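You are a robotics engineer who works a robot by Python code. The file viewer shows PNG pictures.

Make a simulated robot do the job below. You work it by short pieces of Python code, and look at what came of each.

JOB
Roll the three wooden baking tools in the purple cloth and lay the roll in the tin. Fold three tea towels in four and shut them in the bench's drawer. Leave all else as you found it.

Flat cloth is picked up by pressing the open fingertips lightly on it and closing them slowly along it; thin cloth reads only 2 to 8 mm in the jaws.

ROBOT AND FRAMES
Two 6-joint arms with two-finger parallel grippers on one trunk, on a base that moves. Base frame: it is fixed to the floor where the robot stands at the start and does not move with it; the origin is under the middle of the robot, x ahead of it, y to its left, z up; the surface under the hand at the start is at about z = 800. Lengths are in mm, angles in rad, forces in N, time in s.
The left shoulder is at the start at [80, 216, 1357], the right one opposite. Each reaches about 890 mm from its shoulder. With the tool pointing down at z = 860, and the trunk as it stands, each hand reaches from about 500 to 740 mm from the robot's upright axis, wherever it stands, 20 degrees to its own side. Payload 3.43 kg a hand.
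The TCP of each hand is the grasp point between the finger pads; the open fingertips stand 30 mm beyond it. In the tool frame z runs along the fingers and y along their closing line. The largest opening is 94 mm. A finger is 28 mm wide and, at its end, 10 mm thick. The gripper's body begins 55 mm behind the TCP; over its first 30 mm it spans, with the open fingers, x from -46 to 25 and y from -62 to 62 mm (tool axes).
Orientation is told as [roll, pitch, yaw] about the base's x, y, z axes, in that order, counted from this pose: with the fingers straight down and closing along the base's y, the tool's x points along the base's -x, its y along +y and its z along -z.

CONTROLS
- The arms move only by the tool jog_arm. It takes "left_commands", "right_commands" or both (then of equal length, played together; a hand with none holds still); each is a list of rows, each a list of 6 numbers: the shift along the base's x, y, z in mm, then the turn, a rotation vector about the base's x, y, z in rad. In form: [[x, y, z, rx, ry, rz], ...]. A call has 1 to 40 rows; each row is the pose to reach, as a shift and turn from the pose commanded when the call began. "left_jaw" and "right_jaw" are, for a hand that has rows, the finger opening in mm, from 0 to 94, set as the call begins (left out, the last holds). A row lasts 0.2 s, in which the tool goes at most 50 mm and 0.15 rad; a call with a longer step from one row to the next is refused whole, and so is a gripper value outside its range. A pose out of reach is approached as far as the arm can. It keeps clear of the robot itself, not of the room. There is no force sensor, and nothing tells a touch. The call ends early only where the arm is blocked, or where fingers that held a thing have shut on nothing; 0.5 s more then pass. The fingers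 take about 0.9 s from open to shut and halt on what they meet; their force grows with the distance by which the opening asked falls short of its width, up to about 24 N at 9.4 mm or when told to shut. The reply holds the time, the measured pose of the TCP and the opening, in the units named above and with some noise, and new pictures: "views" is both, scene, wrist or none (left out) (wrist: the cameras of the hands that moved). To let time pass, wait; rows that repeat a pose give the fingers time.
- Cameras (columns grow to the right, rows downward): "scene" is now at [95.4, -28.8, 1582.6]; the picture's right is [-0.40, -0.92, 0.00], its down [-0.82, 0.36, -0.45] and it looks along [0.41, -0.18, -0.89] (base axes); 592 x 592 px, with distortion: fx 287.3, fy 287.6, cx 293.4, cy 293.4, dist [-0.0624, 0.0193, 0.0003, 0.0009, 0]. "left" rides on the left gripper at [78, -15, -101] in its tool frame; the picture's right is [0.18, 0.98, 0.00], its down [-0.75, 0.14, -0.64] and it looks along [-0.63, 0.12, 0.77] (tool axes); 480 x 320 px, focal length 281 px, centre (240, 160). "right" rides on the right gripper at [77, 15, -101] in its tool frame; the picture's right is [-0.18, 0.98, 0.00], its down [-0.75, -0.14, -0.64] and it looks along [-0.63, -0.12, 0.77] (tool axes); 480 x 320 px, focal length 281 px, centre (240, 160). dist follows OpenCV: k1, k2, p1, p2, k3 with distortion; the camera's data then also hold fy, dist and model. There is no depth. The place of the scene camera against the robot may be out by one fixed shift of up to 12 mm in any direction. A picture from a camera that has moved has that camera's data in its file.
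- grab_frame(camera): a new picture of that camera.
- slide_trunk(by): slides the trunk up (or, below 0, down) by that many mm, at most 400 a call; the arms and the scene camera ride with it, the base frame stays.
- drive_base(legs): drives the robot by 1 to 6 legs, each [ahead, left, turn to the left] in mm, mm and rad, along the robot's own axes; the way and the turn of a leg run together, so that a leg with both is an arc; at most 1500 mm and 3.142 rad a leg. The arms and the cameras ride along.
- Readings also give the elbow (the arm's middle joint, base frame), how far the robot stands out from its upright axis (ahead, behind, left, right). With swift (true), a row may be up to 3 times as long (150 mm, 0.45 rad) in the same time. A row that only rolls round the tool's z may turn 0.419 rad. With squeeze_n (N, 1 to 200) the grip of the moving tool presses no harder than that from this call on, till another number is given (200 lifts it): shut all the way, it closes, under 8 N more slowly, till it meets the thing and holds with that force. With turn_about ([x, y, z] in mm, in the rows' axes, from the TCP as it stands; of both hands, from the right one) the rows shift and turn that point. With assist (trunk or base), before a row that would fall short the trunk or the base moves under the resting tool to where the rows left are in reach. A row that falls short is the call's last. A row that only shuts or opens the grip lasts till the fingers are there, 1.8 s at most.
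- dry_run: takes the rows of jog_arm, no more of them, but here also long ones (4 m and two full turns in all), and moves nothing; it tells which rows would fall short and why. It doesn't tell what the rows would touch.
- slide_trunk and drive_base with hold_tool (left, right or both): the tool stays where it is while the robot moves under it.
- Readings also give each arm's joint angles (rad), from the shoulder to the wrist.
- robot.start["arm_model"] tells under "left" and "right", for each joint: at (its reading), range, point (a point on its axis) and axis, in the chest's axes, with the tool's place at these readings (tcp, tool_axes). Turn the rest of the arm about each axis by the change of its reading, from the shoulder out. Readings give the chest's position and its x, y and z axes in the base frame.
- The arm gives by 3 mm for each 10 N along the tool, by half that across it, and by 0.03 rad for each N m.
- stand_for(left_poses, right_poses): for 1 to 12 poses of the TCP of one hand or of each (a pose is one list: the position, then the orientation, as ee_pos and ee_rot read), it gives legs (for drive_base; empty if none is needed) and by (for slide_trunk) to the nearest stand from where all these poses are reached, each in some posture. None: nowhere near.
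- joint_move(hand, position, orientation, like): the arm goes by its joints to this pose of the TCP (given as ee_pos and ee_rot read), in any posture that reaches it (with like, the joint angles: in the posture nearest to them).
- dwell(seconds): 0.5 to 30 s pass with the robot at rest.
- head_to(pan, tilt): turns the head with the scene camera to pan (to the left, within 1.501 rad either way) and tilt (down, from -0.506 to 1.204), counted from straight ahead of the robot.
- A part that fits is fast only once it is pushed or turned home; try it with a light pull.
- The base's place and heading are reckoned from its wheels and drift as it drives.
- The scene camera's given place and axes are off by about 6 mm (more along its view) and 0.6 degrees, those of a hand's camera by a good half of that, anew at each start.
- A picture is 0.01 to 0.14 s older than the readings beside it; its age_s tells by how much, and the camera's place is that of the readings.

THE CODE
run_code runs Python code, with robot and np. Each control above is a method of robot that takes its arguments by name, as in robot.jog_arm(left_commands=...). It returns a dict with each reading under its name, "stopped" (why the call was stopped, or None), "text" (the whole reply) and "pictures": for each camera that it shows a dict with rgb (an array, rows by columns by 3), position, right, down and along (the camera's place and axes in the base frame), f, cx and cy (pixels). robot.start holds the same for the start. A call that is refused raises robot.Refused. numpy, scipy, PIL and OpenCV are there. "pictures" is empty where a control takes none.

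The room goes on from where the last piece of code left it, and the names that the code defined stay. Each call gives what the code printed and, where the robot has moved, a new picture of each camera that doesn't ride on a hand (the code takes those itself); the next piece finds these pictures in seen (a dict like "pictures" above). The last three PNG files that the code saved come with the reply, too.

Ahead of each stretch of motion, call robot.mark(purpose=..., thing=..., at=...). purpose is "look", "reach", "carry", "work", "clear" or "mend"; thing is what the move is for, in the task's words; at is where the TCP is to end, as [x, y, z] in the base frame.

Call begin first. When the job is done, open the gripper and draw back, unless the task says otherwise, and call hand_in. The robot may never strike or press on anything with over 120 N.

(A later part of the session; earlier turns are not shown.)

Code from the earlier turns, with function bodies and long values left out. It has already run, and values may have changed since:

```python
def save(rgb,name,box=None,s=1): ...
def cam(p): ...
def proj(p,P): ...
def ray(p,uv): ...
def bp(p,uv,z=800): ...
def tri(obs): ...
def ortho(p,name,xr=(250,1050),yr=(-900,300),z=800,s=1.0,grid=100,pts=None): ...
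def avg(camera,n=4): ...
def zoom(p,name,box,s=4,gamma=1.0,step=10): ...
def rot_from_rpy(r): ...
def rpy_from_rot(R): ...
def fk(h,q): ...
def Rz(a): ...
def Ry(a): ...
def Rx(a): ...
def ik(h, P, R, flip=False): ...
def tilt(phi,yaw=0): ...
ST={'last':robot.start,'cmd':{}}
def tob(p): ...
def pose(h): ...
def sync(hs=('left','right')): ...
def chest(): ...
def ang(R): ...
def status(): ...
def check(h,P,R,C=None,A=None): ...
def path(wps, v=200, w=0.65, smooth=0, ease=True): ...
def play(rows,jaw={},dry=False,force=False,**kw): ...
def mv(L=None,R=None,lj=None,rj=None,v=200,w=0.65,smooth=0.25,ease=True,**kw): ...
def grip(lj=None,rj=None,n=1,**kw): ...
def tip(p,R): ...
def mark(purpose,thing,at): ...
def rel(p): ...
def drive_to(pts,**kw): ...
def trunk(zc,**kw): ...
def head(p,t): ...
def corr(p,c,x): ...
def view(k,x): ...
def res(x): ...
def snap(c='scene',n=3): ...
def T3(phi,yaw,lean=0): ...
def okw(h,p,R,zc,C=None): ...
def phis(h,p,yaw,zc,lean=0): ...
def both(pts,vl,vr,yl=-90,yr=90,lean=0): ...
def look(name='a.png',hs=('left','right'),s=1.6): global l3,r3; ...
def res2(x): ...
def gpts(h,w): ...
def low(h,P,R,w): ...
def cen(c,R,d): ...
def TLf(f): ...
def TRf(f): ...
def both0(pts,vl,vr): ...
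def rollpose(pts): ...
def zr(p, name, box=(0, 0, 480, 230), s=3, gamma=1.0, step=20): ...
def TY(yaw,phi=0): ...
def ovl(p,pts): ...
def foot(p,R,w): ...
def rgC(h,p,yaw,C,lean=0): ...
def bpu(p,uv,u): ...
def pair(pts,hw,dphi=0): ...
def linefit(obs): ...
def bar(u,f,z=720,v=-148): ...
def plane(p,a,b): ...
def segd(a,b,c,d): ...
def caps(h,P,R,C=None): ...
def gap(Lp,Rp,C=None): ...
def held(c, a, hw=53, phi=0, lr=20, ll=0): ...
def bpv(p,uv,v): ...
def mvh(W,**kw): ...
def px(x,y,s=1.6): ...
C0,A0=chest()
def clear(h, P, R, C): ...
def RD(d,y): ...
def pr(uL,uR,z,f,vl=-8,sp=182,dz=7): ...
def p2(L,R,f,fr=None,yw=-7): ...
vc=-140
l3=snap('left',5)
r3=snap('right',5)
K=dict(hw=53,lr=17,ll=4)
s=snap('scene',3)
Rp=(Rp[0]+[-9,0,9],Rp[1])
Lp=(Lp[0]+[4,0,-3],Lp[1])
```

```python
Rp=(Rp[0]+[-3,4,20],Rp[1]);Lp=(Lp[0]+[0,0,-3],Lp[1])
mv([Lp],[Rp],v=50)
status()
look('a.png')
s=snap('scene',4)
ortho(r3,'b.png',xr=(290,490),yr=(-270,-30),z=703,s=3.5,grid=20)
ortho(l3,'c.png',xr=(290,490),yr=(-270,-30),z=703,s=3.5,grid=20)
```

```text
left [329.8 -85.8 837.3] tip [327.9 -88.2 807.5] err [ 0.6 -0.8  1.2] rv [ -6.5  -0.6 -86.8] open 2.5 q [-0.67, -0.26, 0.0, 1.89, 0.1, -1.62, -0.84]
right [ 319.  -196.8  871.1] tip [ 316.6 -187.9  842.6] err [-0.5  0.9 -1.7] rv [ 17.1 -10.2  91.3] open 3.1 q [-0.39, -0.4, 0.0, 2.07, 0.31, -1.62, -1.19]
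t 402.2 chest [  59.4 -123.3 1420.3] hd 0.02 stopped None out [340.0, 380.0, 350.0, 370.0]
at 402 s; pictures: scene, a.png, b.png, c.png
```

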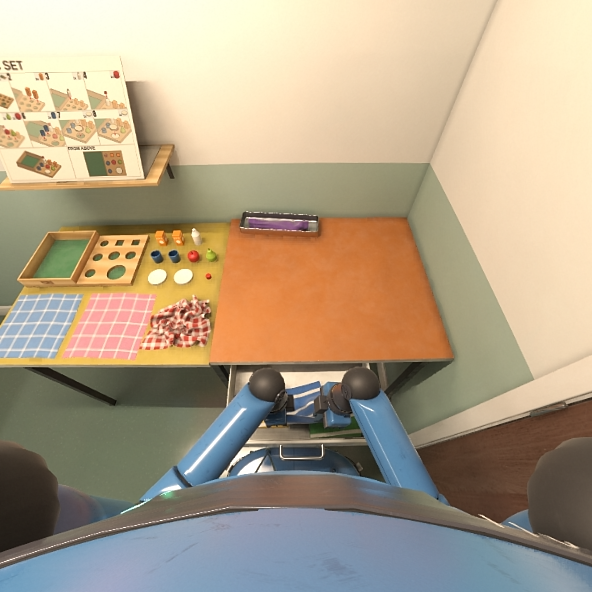

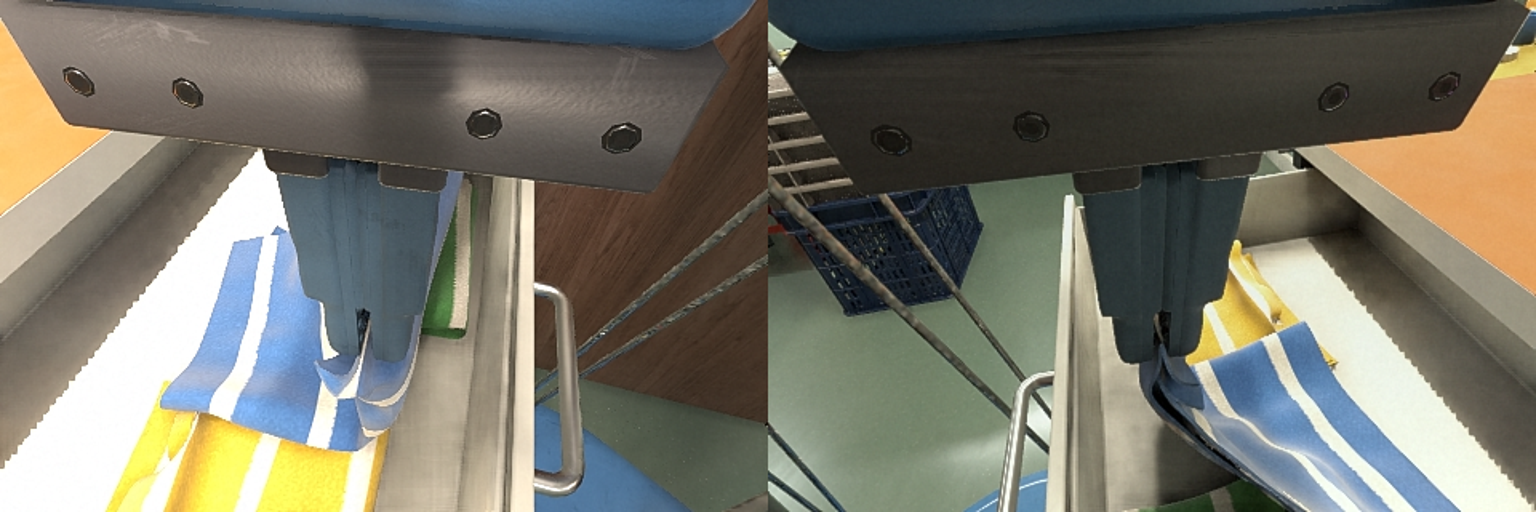

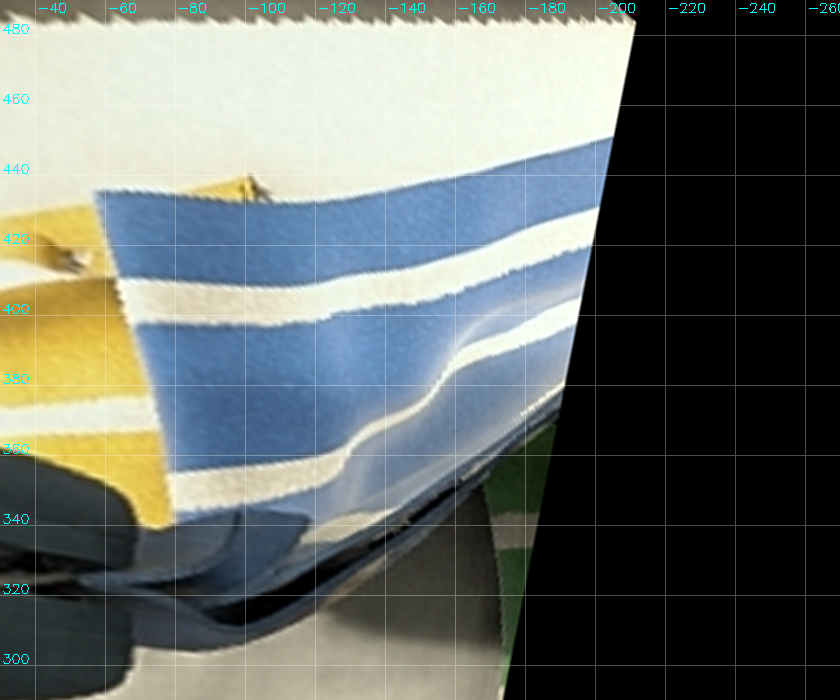

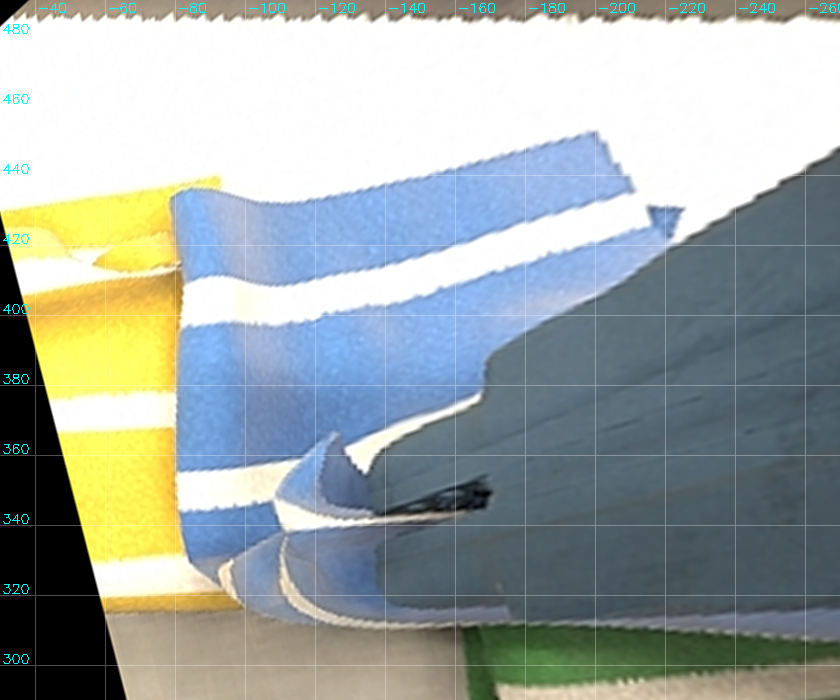

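```python
vc=-146
mark('work','blue tea towel',(413,vc,766))
mvh([held((320,-142,797),95,phi=-4,**K),held((345,-144,776),97,phi=-3,**K),held((380,vc,755),98,phi=0,**K),held((411,vc,735),99,phi=2,**K)],v=[90,100,100,90])
status()
look('a.png')
s=snap('scene',3)
ortho(s,'b.png',xr=(250,510),yr=(-370,90),z=712,s=2.5,grid=50)
```

```text
left [403.  -91.9 765.1] tip [404.4 -94.  735.2] err [ 1.7 -0.3  0.5] rv [ -1.5  -5.1 -80.9] open 2.5 q [-0.59, -0.11, 0.0, 1.52, 0.03, -1.33, -0.83]
right [ 418.4 -207.   766.4] tip [ 417.8 -198.1  737.7] err [-1.2  0.  -1. ] rv [ 13.6 -14.   97.8] open 3.1 q [-0.25, -0.14, 0.0, 1.53, 0.3, -1.34, -1.54]
t 404.8 chest [  59.9 -123.5 1420.3] hd 0.02 stopped None out [410.0, 380.0, 350.0, 370.0]
at 405 s; pictures: scene, a.png, b.png
```

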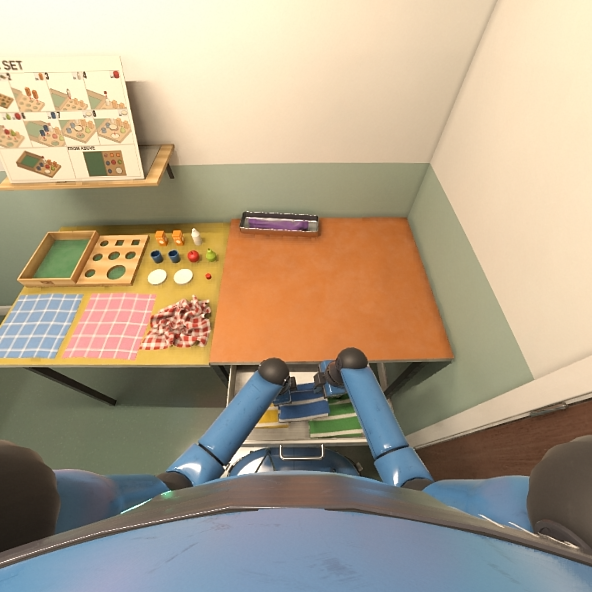

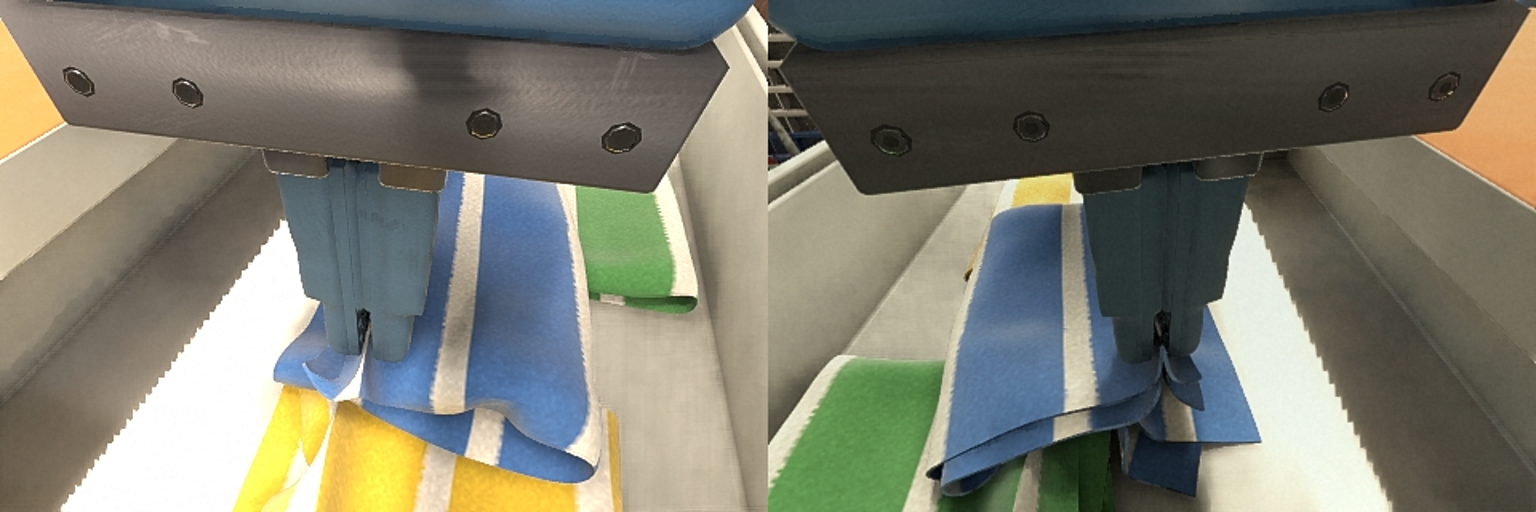

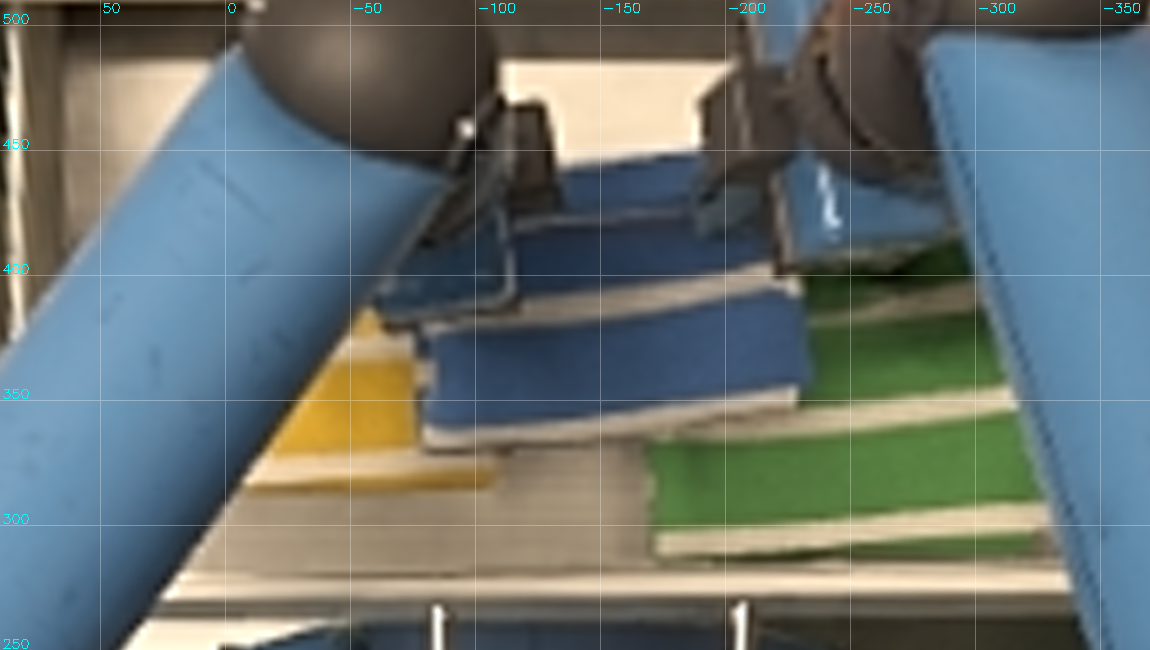

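```python
mvh([held((412,vc,726),99,phi=3,**K)],v=40)
mark('clear','blue tea towel',(405,vc,890))
grip(40,40,n=3)
mvh([held((410,vc,785),98,phi=3,**K),held((400,-143,860),95,phi=3,hw=64,lr=14,ll=5)],v=160)
status()
look('a.png')
s=snap('scene',4)
ortho(s,'b.png',xr=(250,510),yr=(-370,90),z=712,s=2.5,grid=50)
l3=snap('left',3);r3=snap('right',3)
```

```text
left [393.4 -75.1 889.7] tip [395.3 -77.5 859.9] err [0.7 1.5 0.2] rv [ -0.9  -6.4 -85. ] open 39.5 q [-0.56, -0.19, 0.0, 1.99, 0.03, -1.7, -0.92]
right [ 403.9 -215.1  891.2] tip [ 404.8 -208.1  862.1] err [-0.6 -1.1 -1. ] rv [  8.9 -12.6  94.6] open 40.0 q [-0.28, -0.24, 0.0, 2.02, 0.22, -1.68, -1.34]
t 408.8 chest [  59.5 -123.4 1420.3] hd 0.02 stopped None out [390.0, 380.0, 350.0, 370.0]
at 409 s; pictures: scene, a.png, b.png
```

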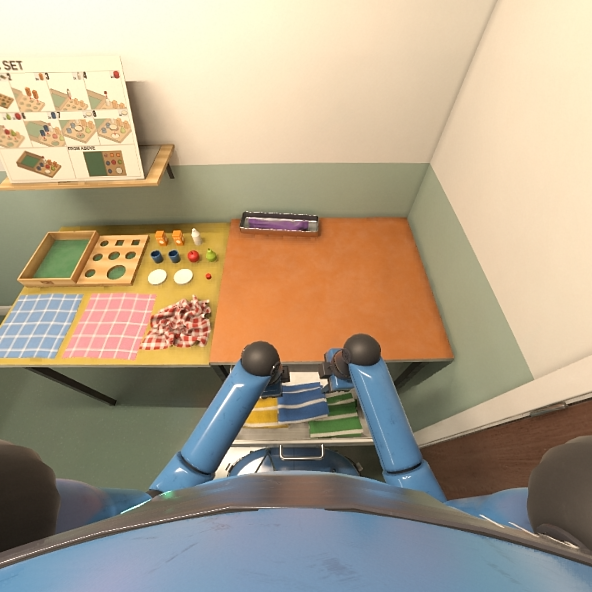

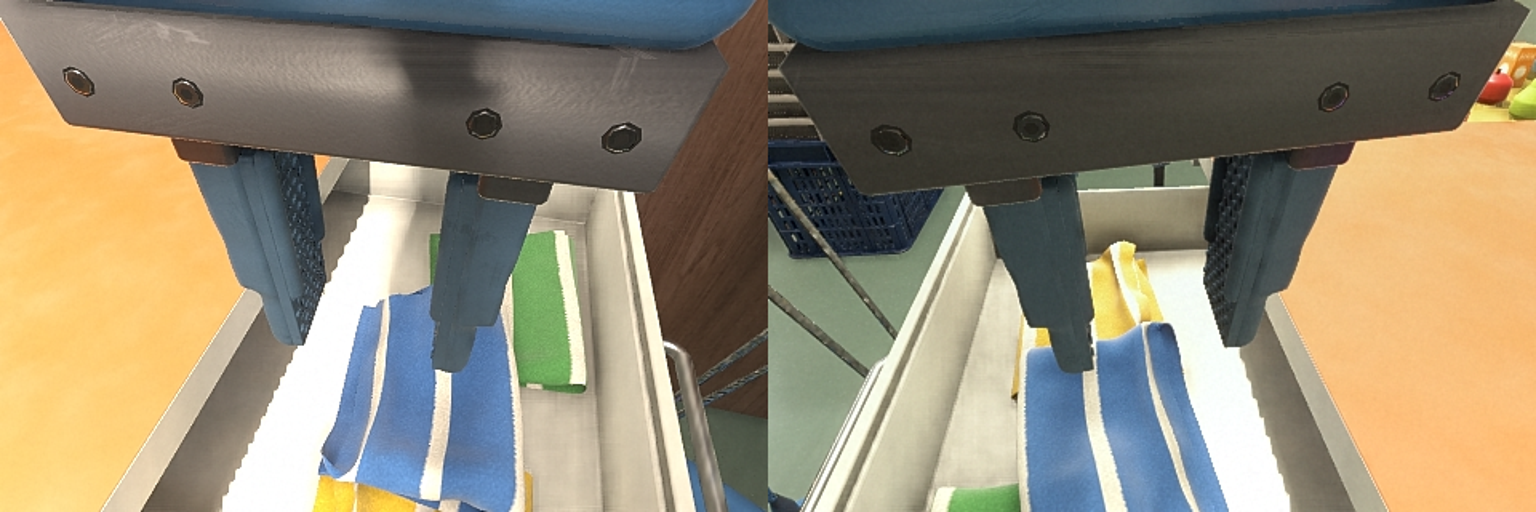

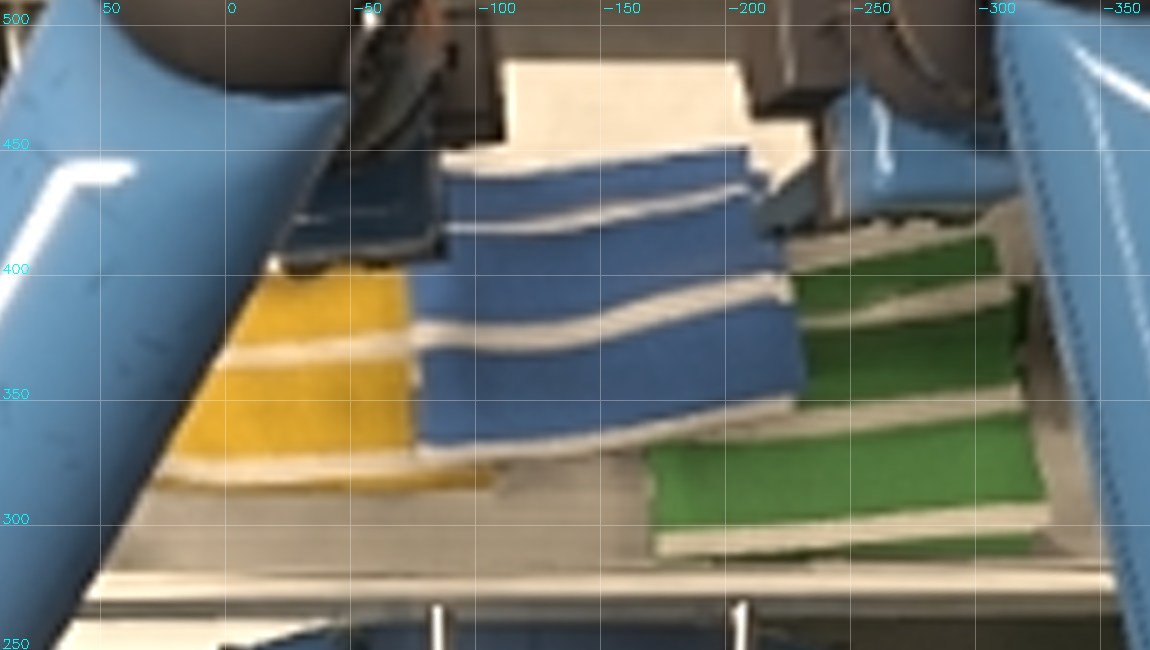

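```python
print('ridge left',tri([(l3,np.array([px(357,474)])),(r3,np.array([px(1145,324)]))]))
print('s4 left',tri([(l3,np.array([px(430,499)])),(r3,np.array([px(1090,341)]))]))
print('fold left',tri([(l3,np.array([px(522,505)])),(r3,np.array([px(1028,348)]))]))
print('ridge right',tri([(l3,np.array([px(386,298)])),(s,proj(s,np.array([[435,-208,712.]])))]))
zr(l3,'a.png',box=(110,0,300,190),s=5,gamma=0.9,step=10)
zr(r3,'b.png',box=(180,0,390,190),s=5,gamma=0.9,step=10)
```

```text
ridge left (array([413.3, -71.2, 727.4]), [1.7, 1.7])
s4 left (array([371.7, -72.8, 715. ]), [0.5, 0.5])
fold left (array([325.3, -80.4, 720.3]), [1.5, 1.5])
ridge right (array([ 434. , -208. ,  711.3]), [1.2, 1.2])
at 409 s; pictures: a.png, b.png
```

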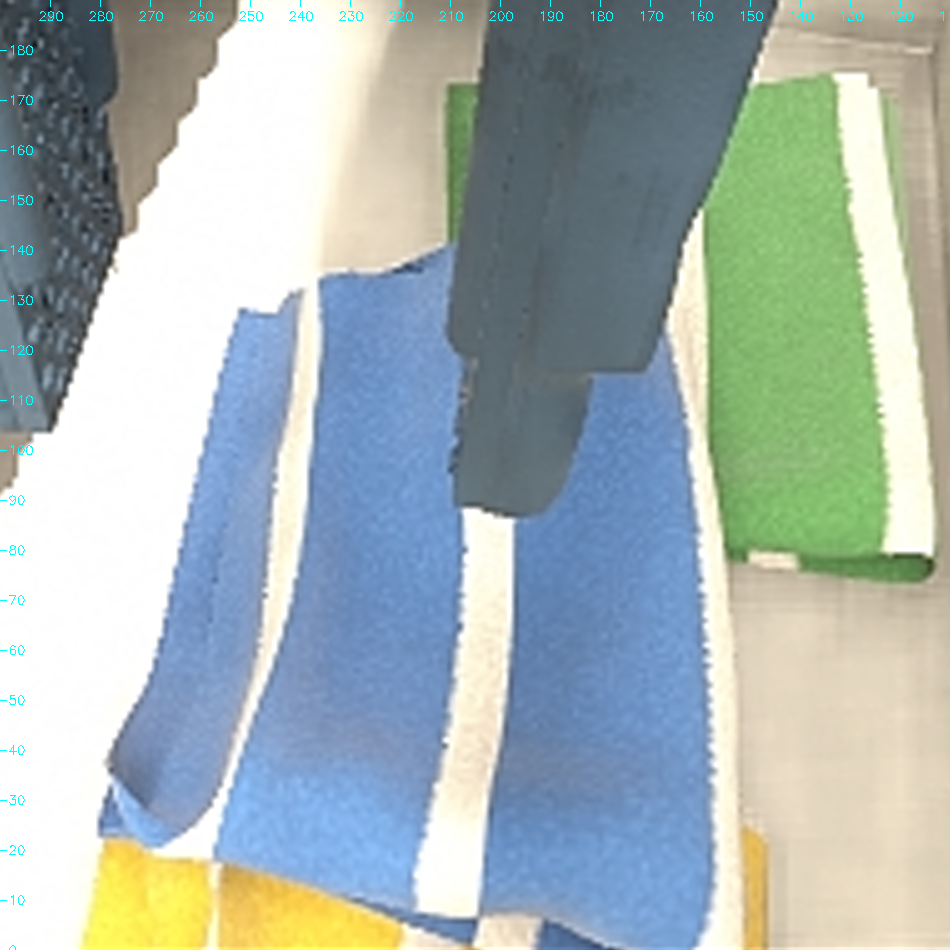

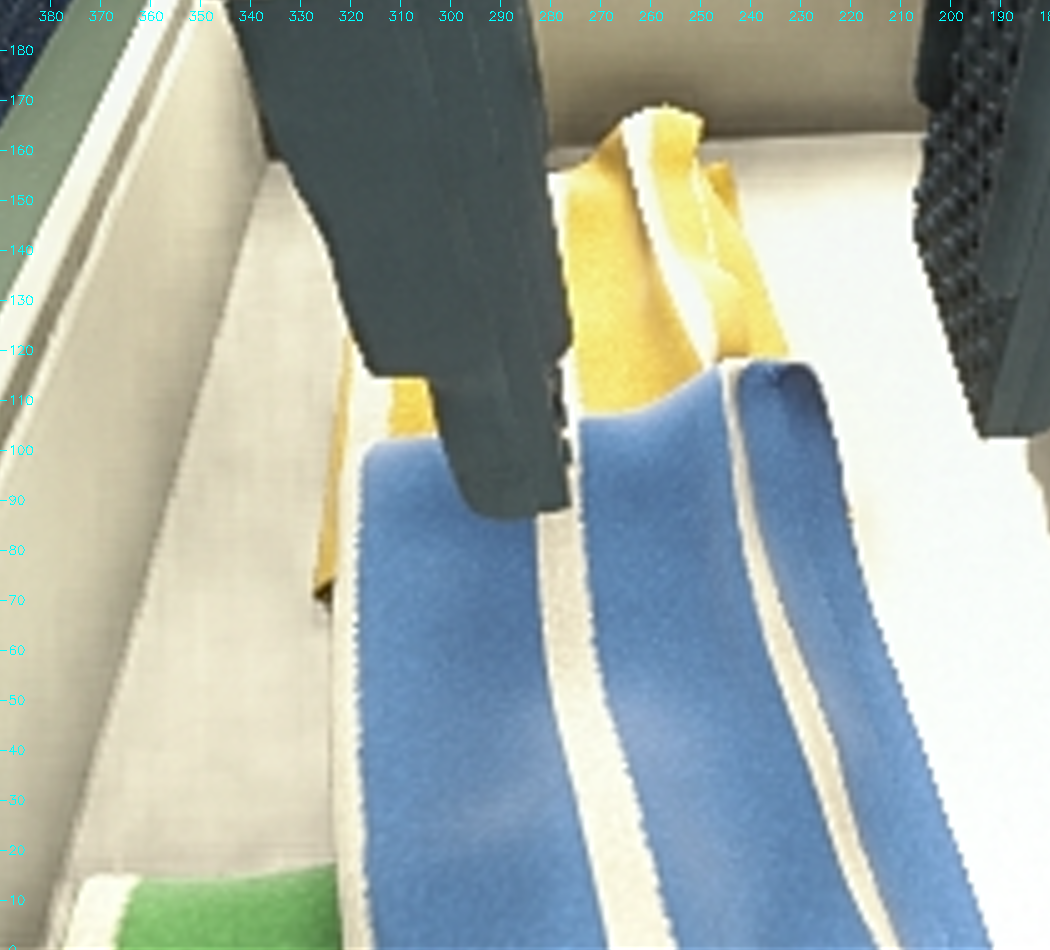

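```python
s=snap('scene',5)
ortho(s,'a.png',xr=(190,320),yr=(-260,-30),z=720,s=5,grid=20)
for ub,zc in ((-10,1380),(-10,1420),(0,1420),(10,1420)):
    Cc=np.array([ub,-123.4,zc]);out=[]
    for u,f in ((232,8),(310,27),(390,48),(450,62),(492,65)):
        P,R=bar(u,f);m,q=check('right',P,R,Cc,A0)
        out.append((m,None if q is None else q.round(2)[[0,1,3,4,5,6]].tolist(),round(ik('right',A0.T@(P-Cc),A0.T@R)[1]) if q is not None else None))
    print(ub,zc);[print('  ',o) for o in out]
```

```text
-10 1380
   (None, [-0.97, -0.31, 1.73, 0.12, -1.34, 0.58], 498)
   (None, [-0.94, -0.28, 1.64, 0.42, -1.1, 0.49], 519)
   (None, [-0.89, -0.2, 1.4, 0.9, -0.82, 0.17], 568)
   (None, [-0.8, -0.08, 1.12, 1.42, -0.7, -0.26], 616)
   (None, [-0.71, 0.03, 0.96, 1.61, -0.63, -0.4], 637)
-10 1420
   (None, [-0.97, -0.28, 1.57, 0.12, -1.22, 0.57], 533)
   (None, [-0.94, -0.24, 1.47, 0.46, -0.99, 0.42], 555)
   (None, [-0.89, -0.14, 1.2, 1.02, -0.74, 0.01], 604)
   (None, [-0.8, 0.03, 0.83, 1.64, -0.69, -0.54], 652)
   (None, [-0.71, 0.18, 0.58, 1.91, -0.68, -0.78], 673)
0 1420
   (None, [-1.0, -0.29, 1.59, 0.13, -1.22, 0.53], 531)
   (None, [-0.97, -0.26, 1.48, 0.46, -1.0, 0.39], 553)
   (None, [-0.92, -0.15, 1.21, 1.02, -0.77, -0.02], 602)
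   (None, [-0.83, 0.01, 0.86, 1.61, -0.71, -0.53], 650)
   (None, [-0.73, 0.15, 0.63, 1.87, -0.69, -0.74], 670)
10 1420
   (None, [-1.04, -0.31, 1.6, 0.13, -1.22, 0.49], 529)
   (None, [-1.01, -0.27, 1.49, 0.47, -1.01, 0.35], 551)
   (None, [-0.95, -0.17, 1.23, 1.02, -0.79, -0.04], 599)
   (None, [-0.86, -0.01, 0.88, 1.59, -0.73, -0.53], 647)
   (None, [-0.76, 0.12, 0.67, 1.83, -0.7, -0.72], 667)
at 409 s; pictures: a.png
```

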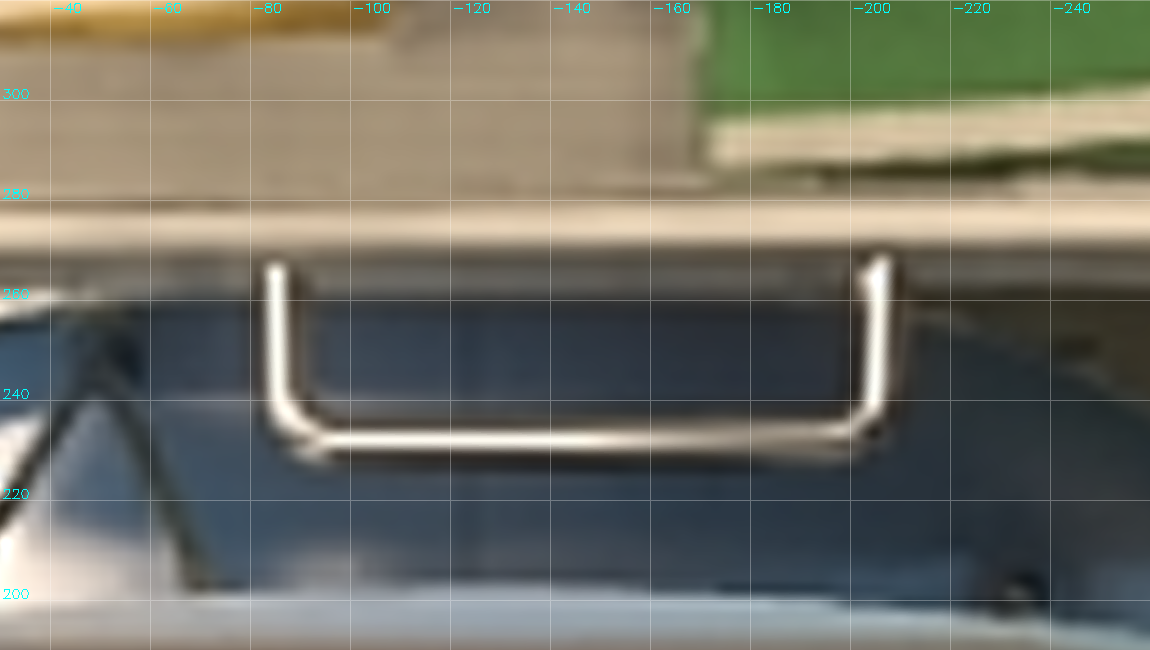

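```python
mark('reach',"the bench's drawer",(230,-146,737))
drive_to([(-6,-123.4,0)])
status()
Cn=chest()[0]
Pb,Rb=bar(231.5,8,v=-146)
Lw=[tip((325,10,880),T3(4,-85)),tip((320,90,890),T3(5,-85))]
Rw=[tip((255,-165,850),T3(7,92)),(Pb-80*Rb[:,2],Rb)]
rows=path({'left':Lw,'right':Rw},160,0.6,0.2)
print(play(rows,dry=True),min(gap(a,b) for a,b in zip(rows['left'],rows['right'])))
play(rows,{'right':28})
status()
r3=snap('right',3);s=snap('scene',3)
zr(r3,'a.png',box=(100,0,400,230),s=3.5,gamma=0.9,step=20)
ortho(r3,'b.png',xr=(190,320),yr=(-260,-30),z=720,s=5,grid=20)
```

```text
left [324.3 -75.4 890.3] tip [326.3 -77.8 860.5] err [0. 0. 0.] rv [ -0.8  -6.4 -85. ] open 39.5 q [-0.56, -0.19, 0.0, 1.99, 0.03, -1.7, -0.92]
right [ 335.4 -215.   891.9] tip [ 336.4 -207.9  862.8] err [0. 0. 0.] rv [  8.8 -12.7  94.7] open 40.0 q [-0.28, -0.24, 0.0, 2.02, 0.22, -1.68, -1.34]
t 410.4 chest [ -10.4 -123.4 1420.3] hd 0.03 stopped None out [390.0, 380.0, 350.0, 370.0]
True (58, 'blk', 'blk')
left [319.6  90.2 918.9] tip [322.2  90.3 889. ] err [ 2.2  0.2 -1. ] rv [  3.7  -4.  -84.8] open 39.5 q [-0.01, -0.34, 0.0, 2.21, -0.0, -1.78, -1.47]
right [ 220.4 -146.4  815.2] tip [ 224.6 -146.3  785.5] err [ 2.4 -0.4 -0.9] rv [-6.3 -6.3 89.9] open 28.0 q [-1.02, -0.35, 0.0, 1.88, -0.12, -1.46, -0.54]
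t 412.4 chest [  -6.5 -123.5 1420.3] hd 0.03 stopped None out [370.0, 380.0, 350.0, 370.0]
at 412 s; pictures: scene, a.png, b.png
```

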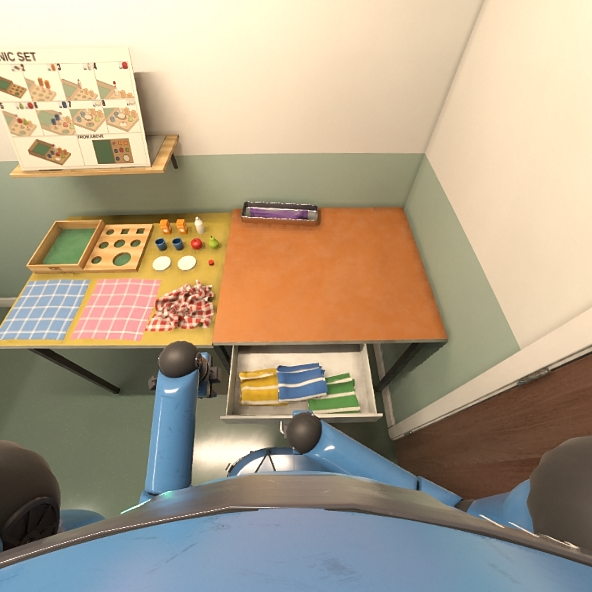

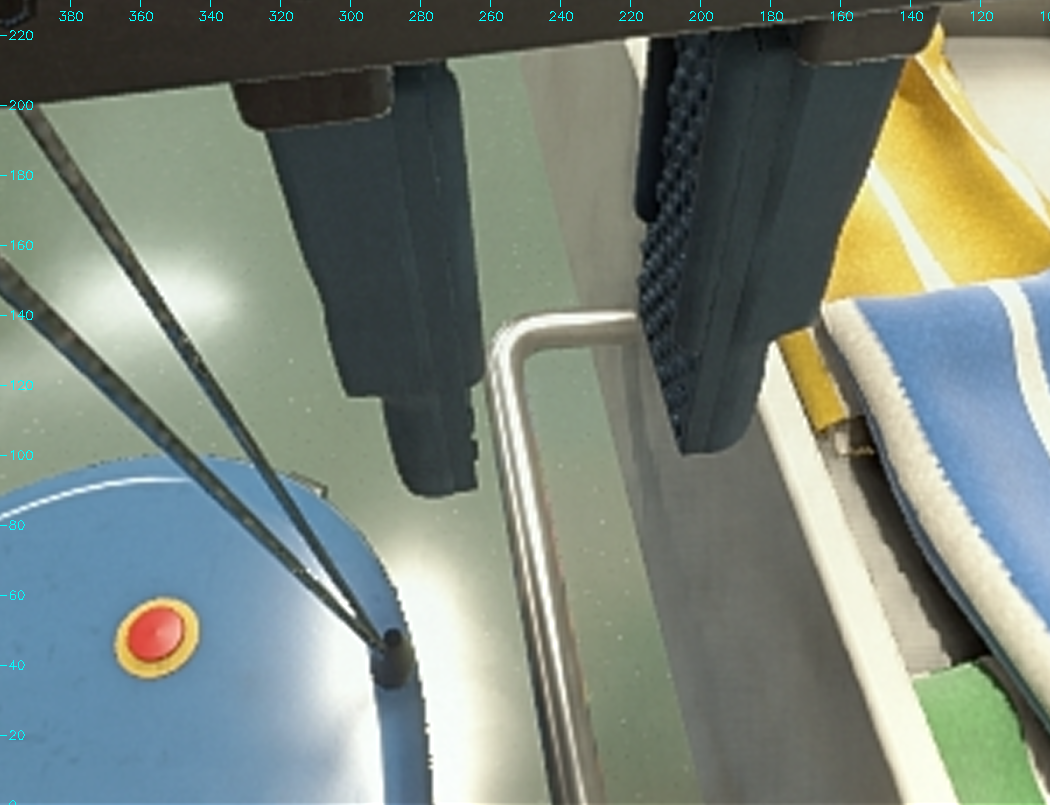

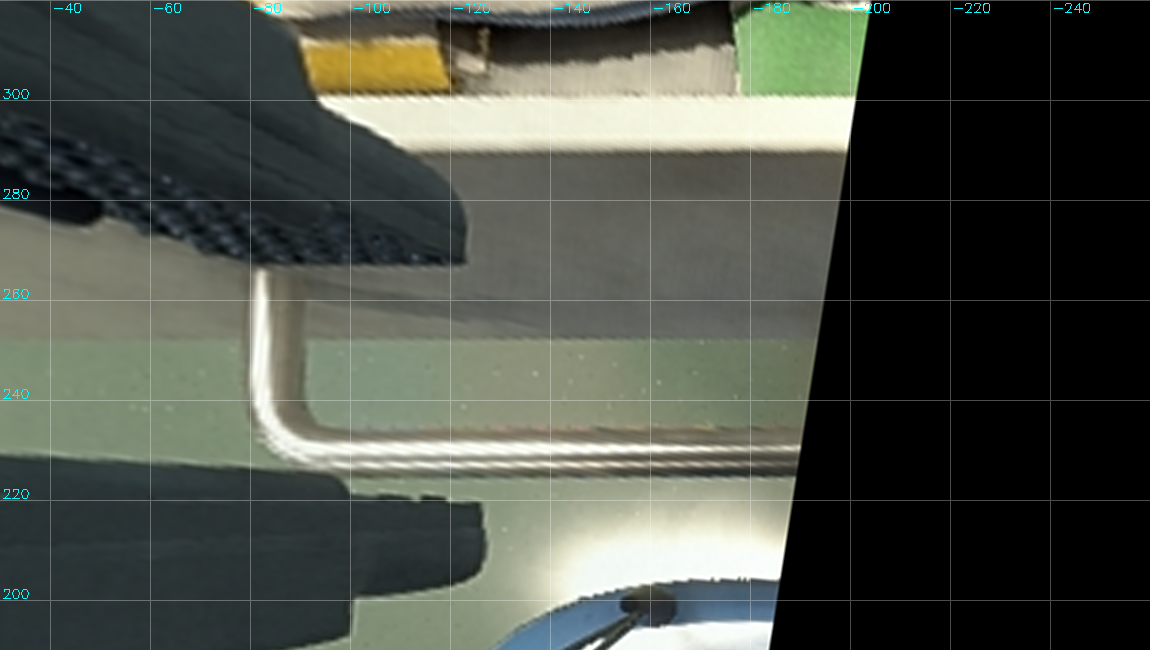

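```python
sync()
vb=-146
Pb,Rb=bar(229.5,8,v=vb)
mv(None,[(Pb-35*Rb[:,2],Rb),(Pb,Rb)],v=[110,70],smooth=0)
grip(None,0,n=2,squeeze_n=16)
status()
if 6<ST['last']['right_opening']<13:
    mark('work',"the bench's drawer",(475,vb,727))
    mv(None,[bar(308,27,v=vb),bar(388,48,v=vb),bar(448,62,v=vb),bar(482,65,v=vb)],v=[110,110,100,70],smooth=0.15)
    status()
    r3=snap('right',3);s=snap('scene',3)
    zr(r3,'a.png',box=(0,0,480,230),s=2.8,gamma=0.7,step=20)
```

```text
left [319.5  90.  918.8] tip [322.1  90.1 888.9] err [-0.1 -0.2 -0.1] rv [  3.8  -3.9 -84.7] open 39.5 q [-0.01, -0.34, 0.0, 2.21, -0.0, -1.78, -1.47]
right [ 227.2 -145.6  736.7] tip [ 231.4 -145.6  707. ] err [ 0.   0.4 -0.1] rv [-6.4 -6.2 90.3] open 10.1 q [-1.0, -0.28, 0.0, 1.58, -0.13, -1.22, -0.55]
t 415.6 chest [  -6.5 -123.5 1420.3] hd 0.03 stopped None out [370.0, 380.0, 350.0, 370.0]
left [319.8  90.8 918.6] tip [322.4  90.8 888.7] err [ 0.2  0.5 -0.3] rv [  3.7  -4.  -84.7] open 39.5 q [-0.01, -0.34, 0.0, 2.21, -0.0, -1.78, -1.47]
right [ 466.2 -144.1  726.7] tip [ 493.4 -143.8  714. ] err [-0.3  1.9 -0.5] rv [-50.2 -50.9  80. ] open 9.8 q [-0.75, 0.14, 0.0, 0.64, -1.86, -0.69, 0.74]
t 418.7 chest [  -6.1 -122.4 1420.3] hd 0.03 stopped None out [510.0, 380.0, 350.0, 370.0]
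at 419 s; pictures: scene, a.png
```

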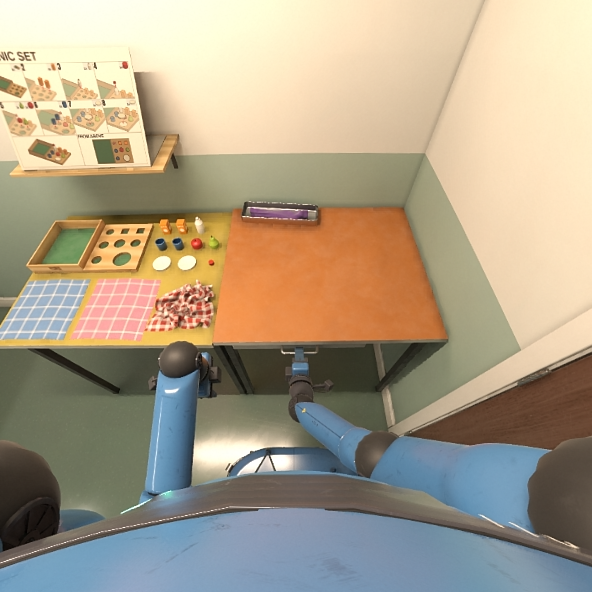

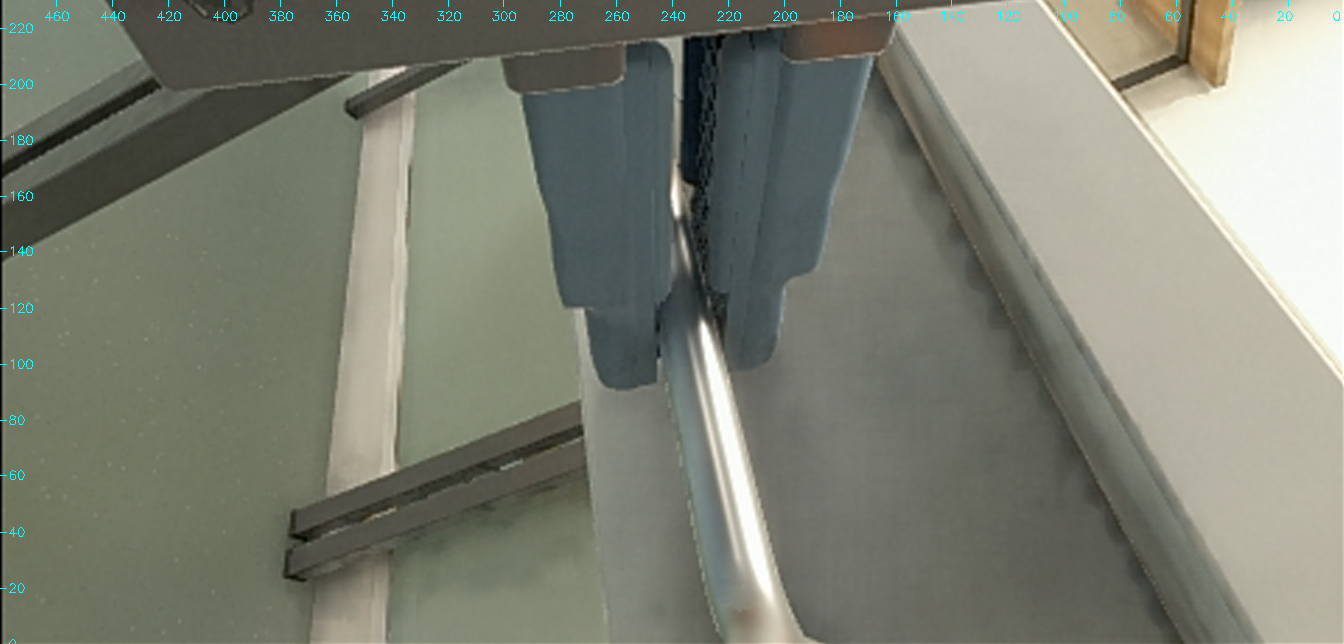

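```python
rP=r3
mv(None,[bar(493.5,65,v=vb)],v=25,smooth=0)
status()
P,R=pose('right');print('bar at',(P+17*R[:,2]).round(1))
r3=snap('right',3);s=snap('scene',4)
zr(r3,'a.png',box=(0,0,480,230),s=2.8,gamma=0.7,step=20)
ortho(s,'b.png',xr=(440,560),yr=(-260,-30),z=720,s=5,grid=20)
```

```text
left [319.4  90.7 918.8] tip [322.   90.7 888.9] err [-0.2  0.5 -0.1] rv [  3.7  -4.  -84.7] open 39.5 q [-0.01, -0.34, 0.0, 2.21, -0.0, -1.78, -1.47]
right [ 476.8 -144.1  726.7] tip [ 504.  -143.8  714. ] err [-1.3  1.9 -0.5] rv [-50.2 -50.9  80. ] open 9.8 q [-0.72, 0.17, 0.0, 0.59, -1.91, -0.67, 0.77]
t 419.8 chest [  -6.8 -122.5 1420.3] hd 0.03 stopped None out [520.0, 380.0, 350.0, 370.0]
bar at [ 492.2 -143.9  719.5]
at 420 s; pictures: scene, a.png, b.png
```

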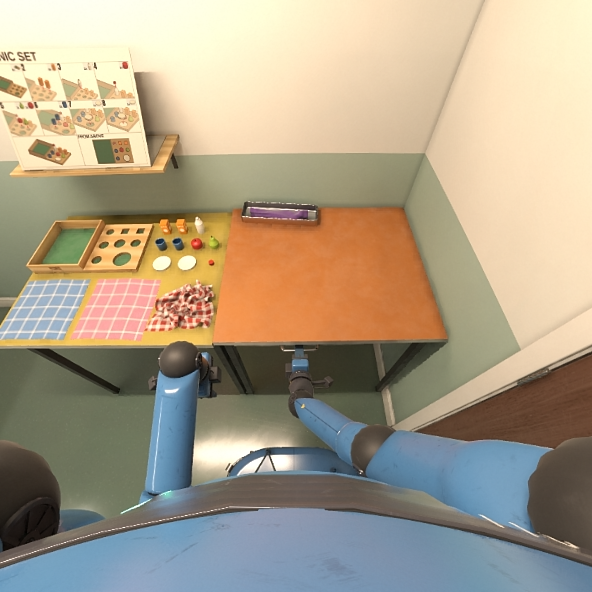

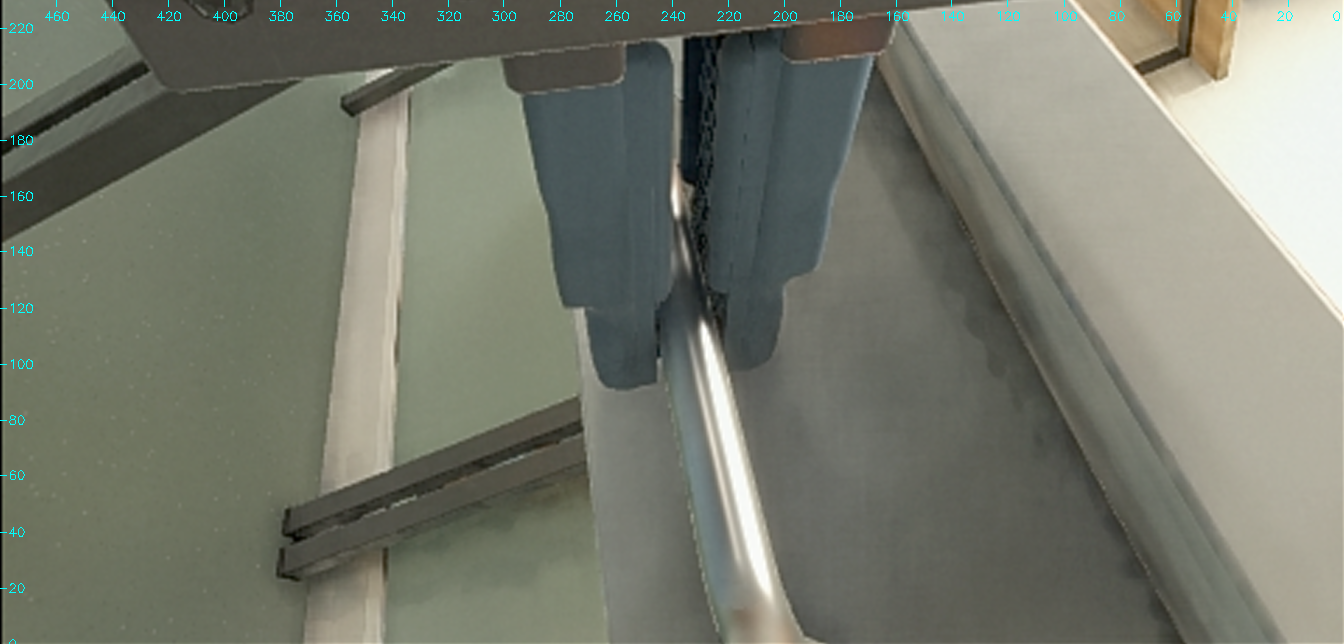

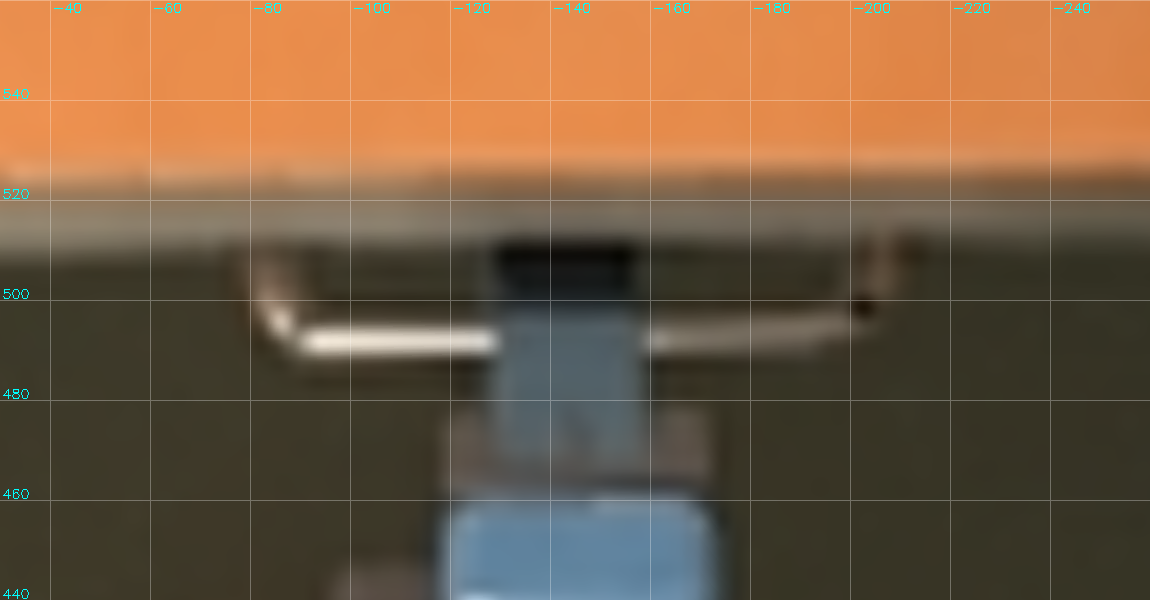

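```python
mv(None,[bar(496,65,v=vb)],v=20,smooth=0)
status()
P,R=pose('right');ub=(P+17*R[:,2]);print('bar at',ub.round(1))
if ub[0]<493.6:
    mark('clear',"the bench's drawer",(380,-170,800))
    Pb,Rb=bar(492.5,65,v=vb)
    play({'right':[(Pb,Rb)]*3},{'right':36})
    mv(None,[(Pb-45*Rb[:,2],Rb),tip((400,-165,770),T3(52,90)),tip((345,-230,860),T3(25,90))],rj=60 if False else None,v=[90,150,170],smooth=0.15)
    status()
    s=snap('scene',5);r3=snap('right',3)
    ortho(s,'b.png',xr=(440,560),yr=(-260,-30),z=720,s=5,grid=20)
    zoom(s,'a.png',(225,190,335,235),s=11,gamma=0.8)
    zr(r3,'c.png',box=(0,0,480,230),s=2.8,gamma=0.7,step=20)
```

```text
left [318.7  90.7 919. ] tip [321.3  90.7 889.1] err [-0.9  0.5  0.1] rv [  3.7  -4.  -84.7] open 39.5 q [-0.01, -0.34, 0.0, 2.21, -0.0, -1.78, -1.47]
right [ 476.8 -144.1  726.7] tip [ 503.9 -143.7  713.9] err [-3.8  1.9 -0.5] rv [-50.1 -50.8  80.1] open 9.8 q [-0.72, 0.18, 0.0, 0.58, -1.91, -0.67, 0.78]
t 420.2 chest [  -7.8 -122.6 1420.3] hd 0.03 stopped None out [520.0, 380.0, 350.0, 370.0]
bar at [ 492.2 -143.9  719.5]
left [319.5  90.1 918.8] tip [322.1  90.1 888.9] err [-0.1 -0.1 -0.1] rv [  3.7  -4.  -84.7] open 39.5 q [-0.01, -0.34, 0.0, 2.21, -0.0, -1.78, -1.47]
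right [ 331.6 -229.7  887.2] tip [ 344.2 -229.5  860. ] err [-0.7  0.3  0. ] rv [-19.1 -19.8  88.5] open 35.8 q [-0.56, -0.43, 0.0, 2.11, -0.22, -1.31, -1.0]
t 423.7 chest [  -6.5 -123.4 1420.3] hd 0.03 stopped None out [380.0, 380.0, 350.0, 370.0]
at 424 s; pictures: scene, b.png, a.png, c.png
```

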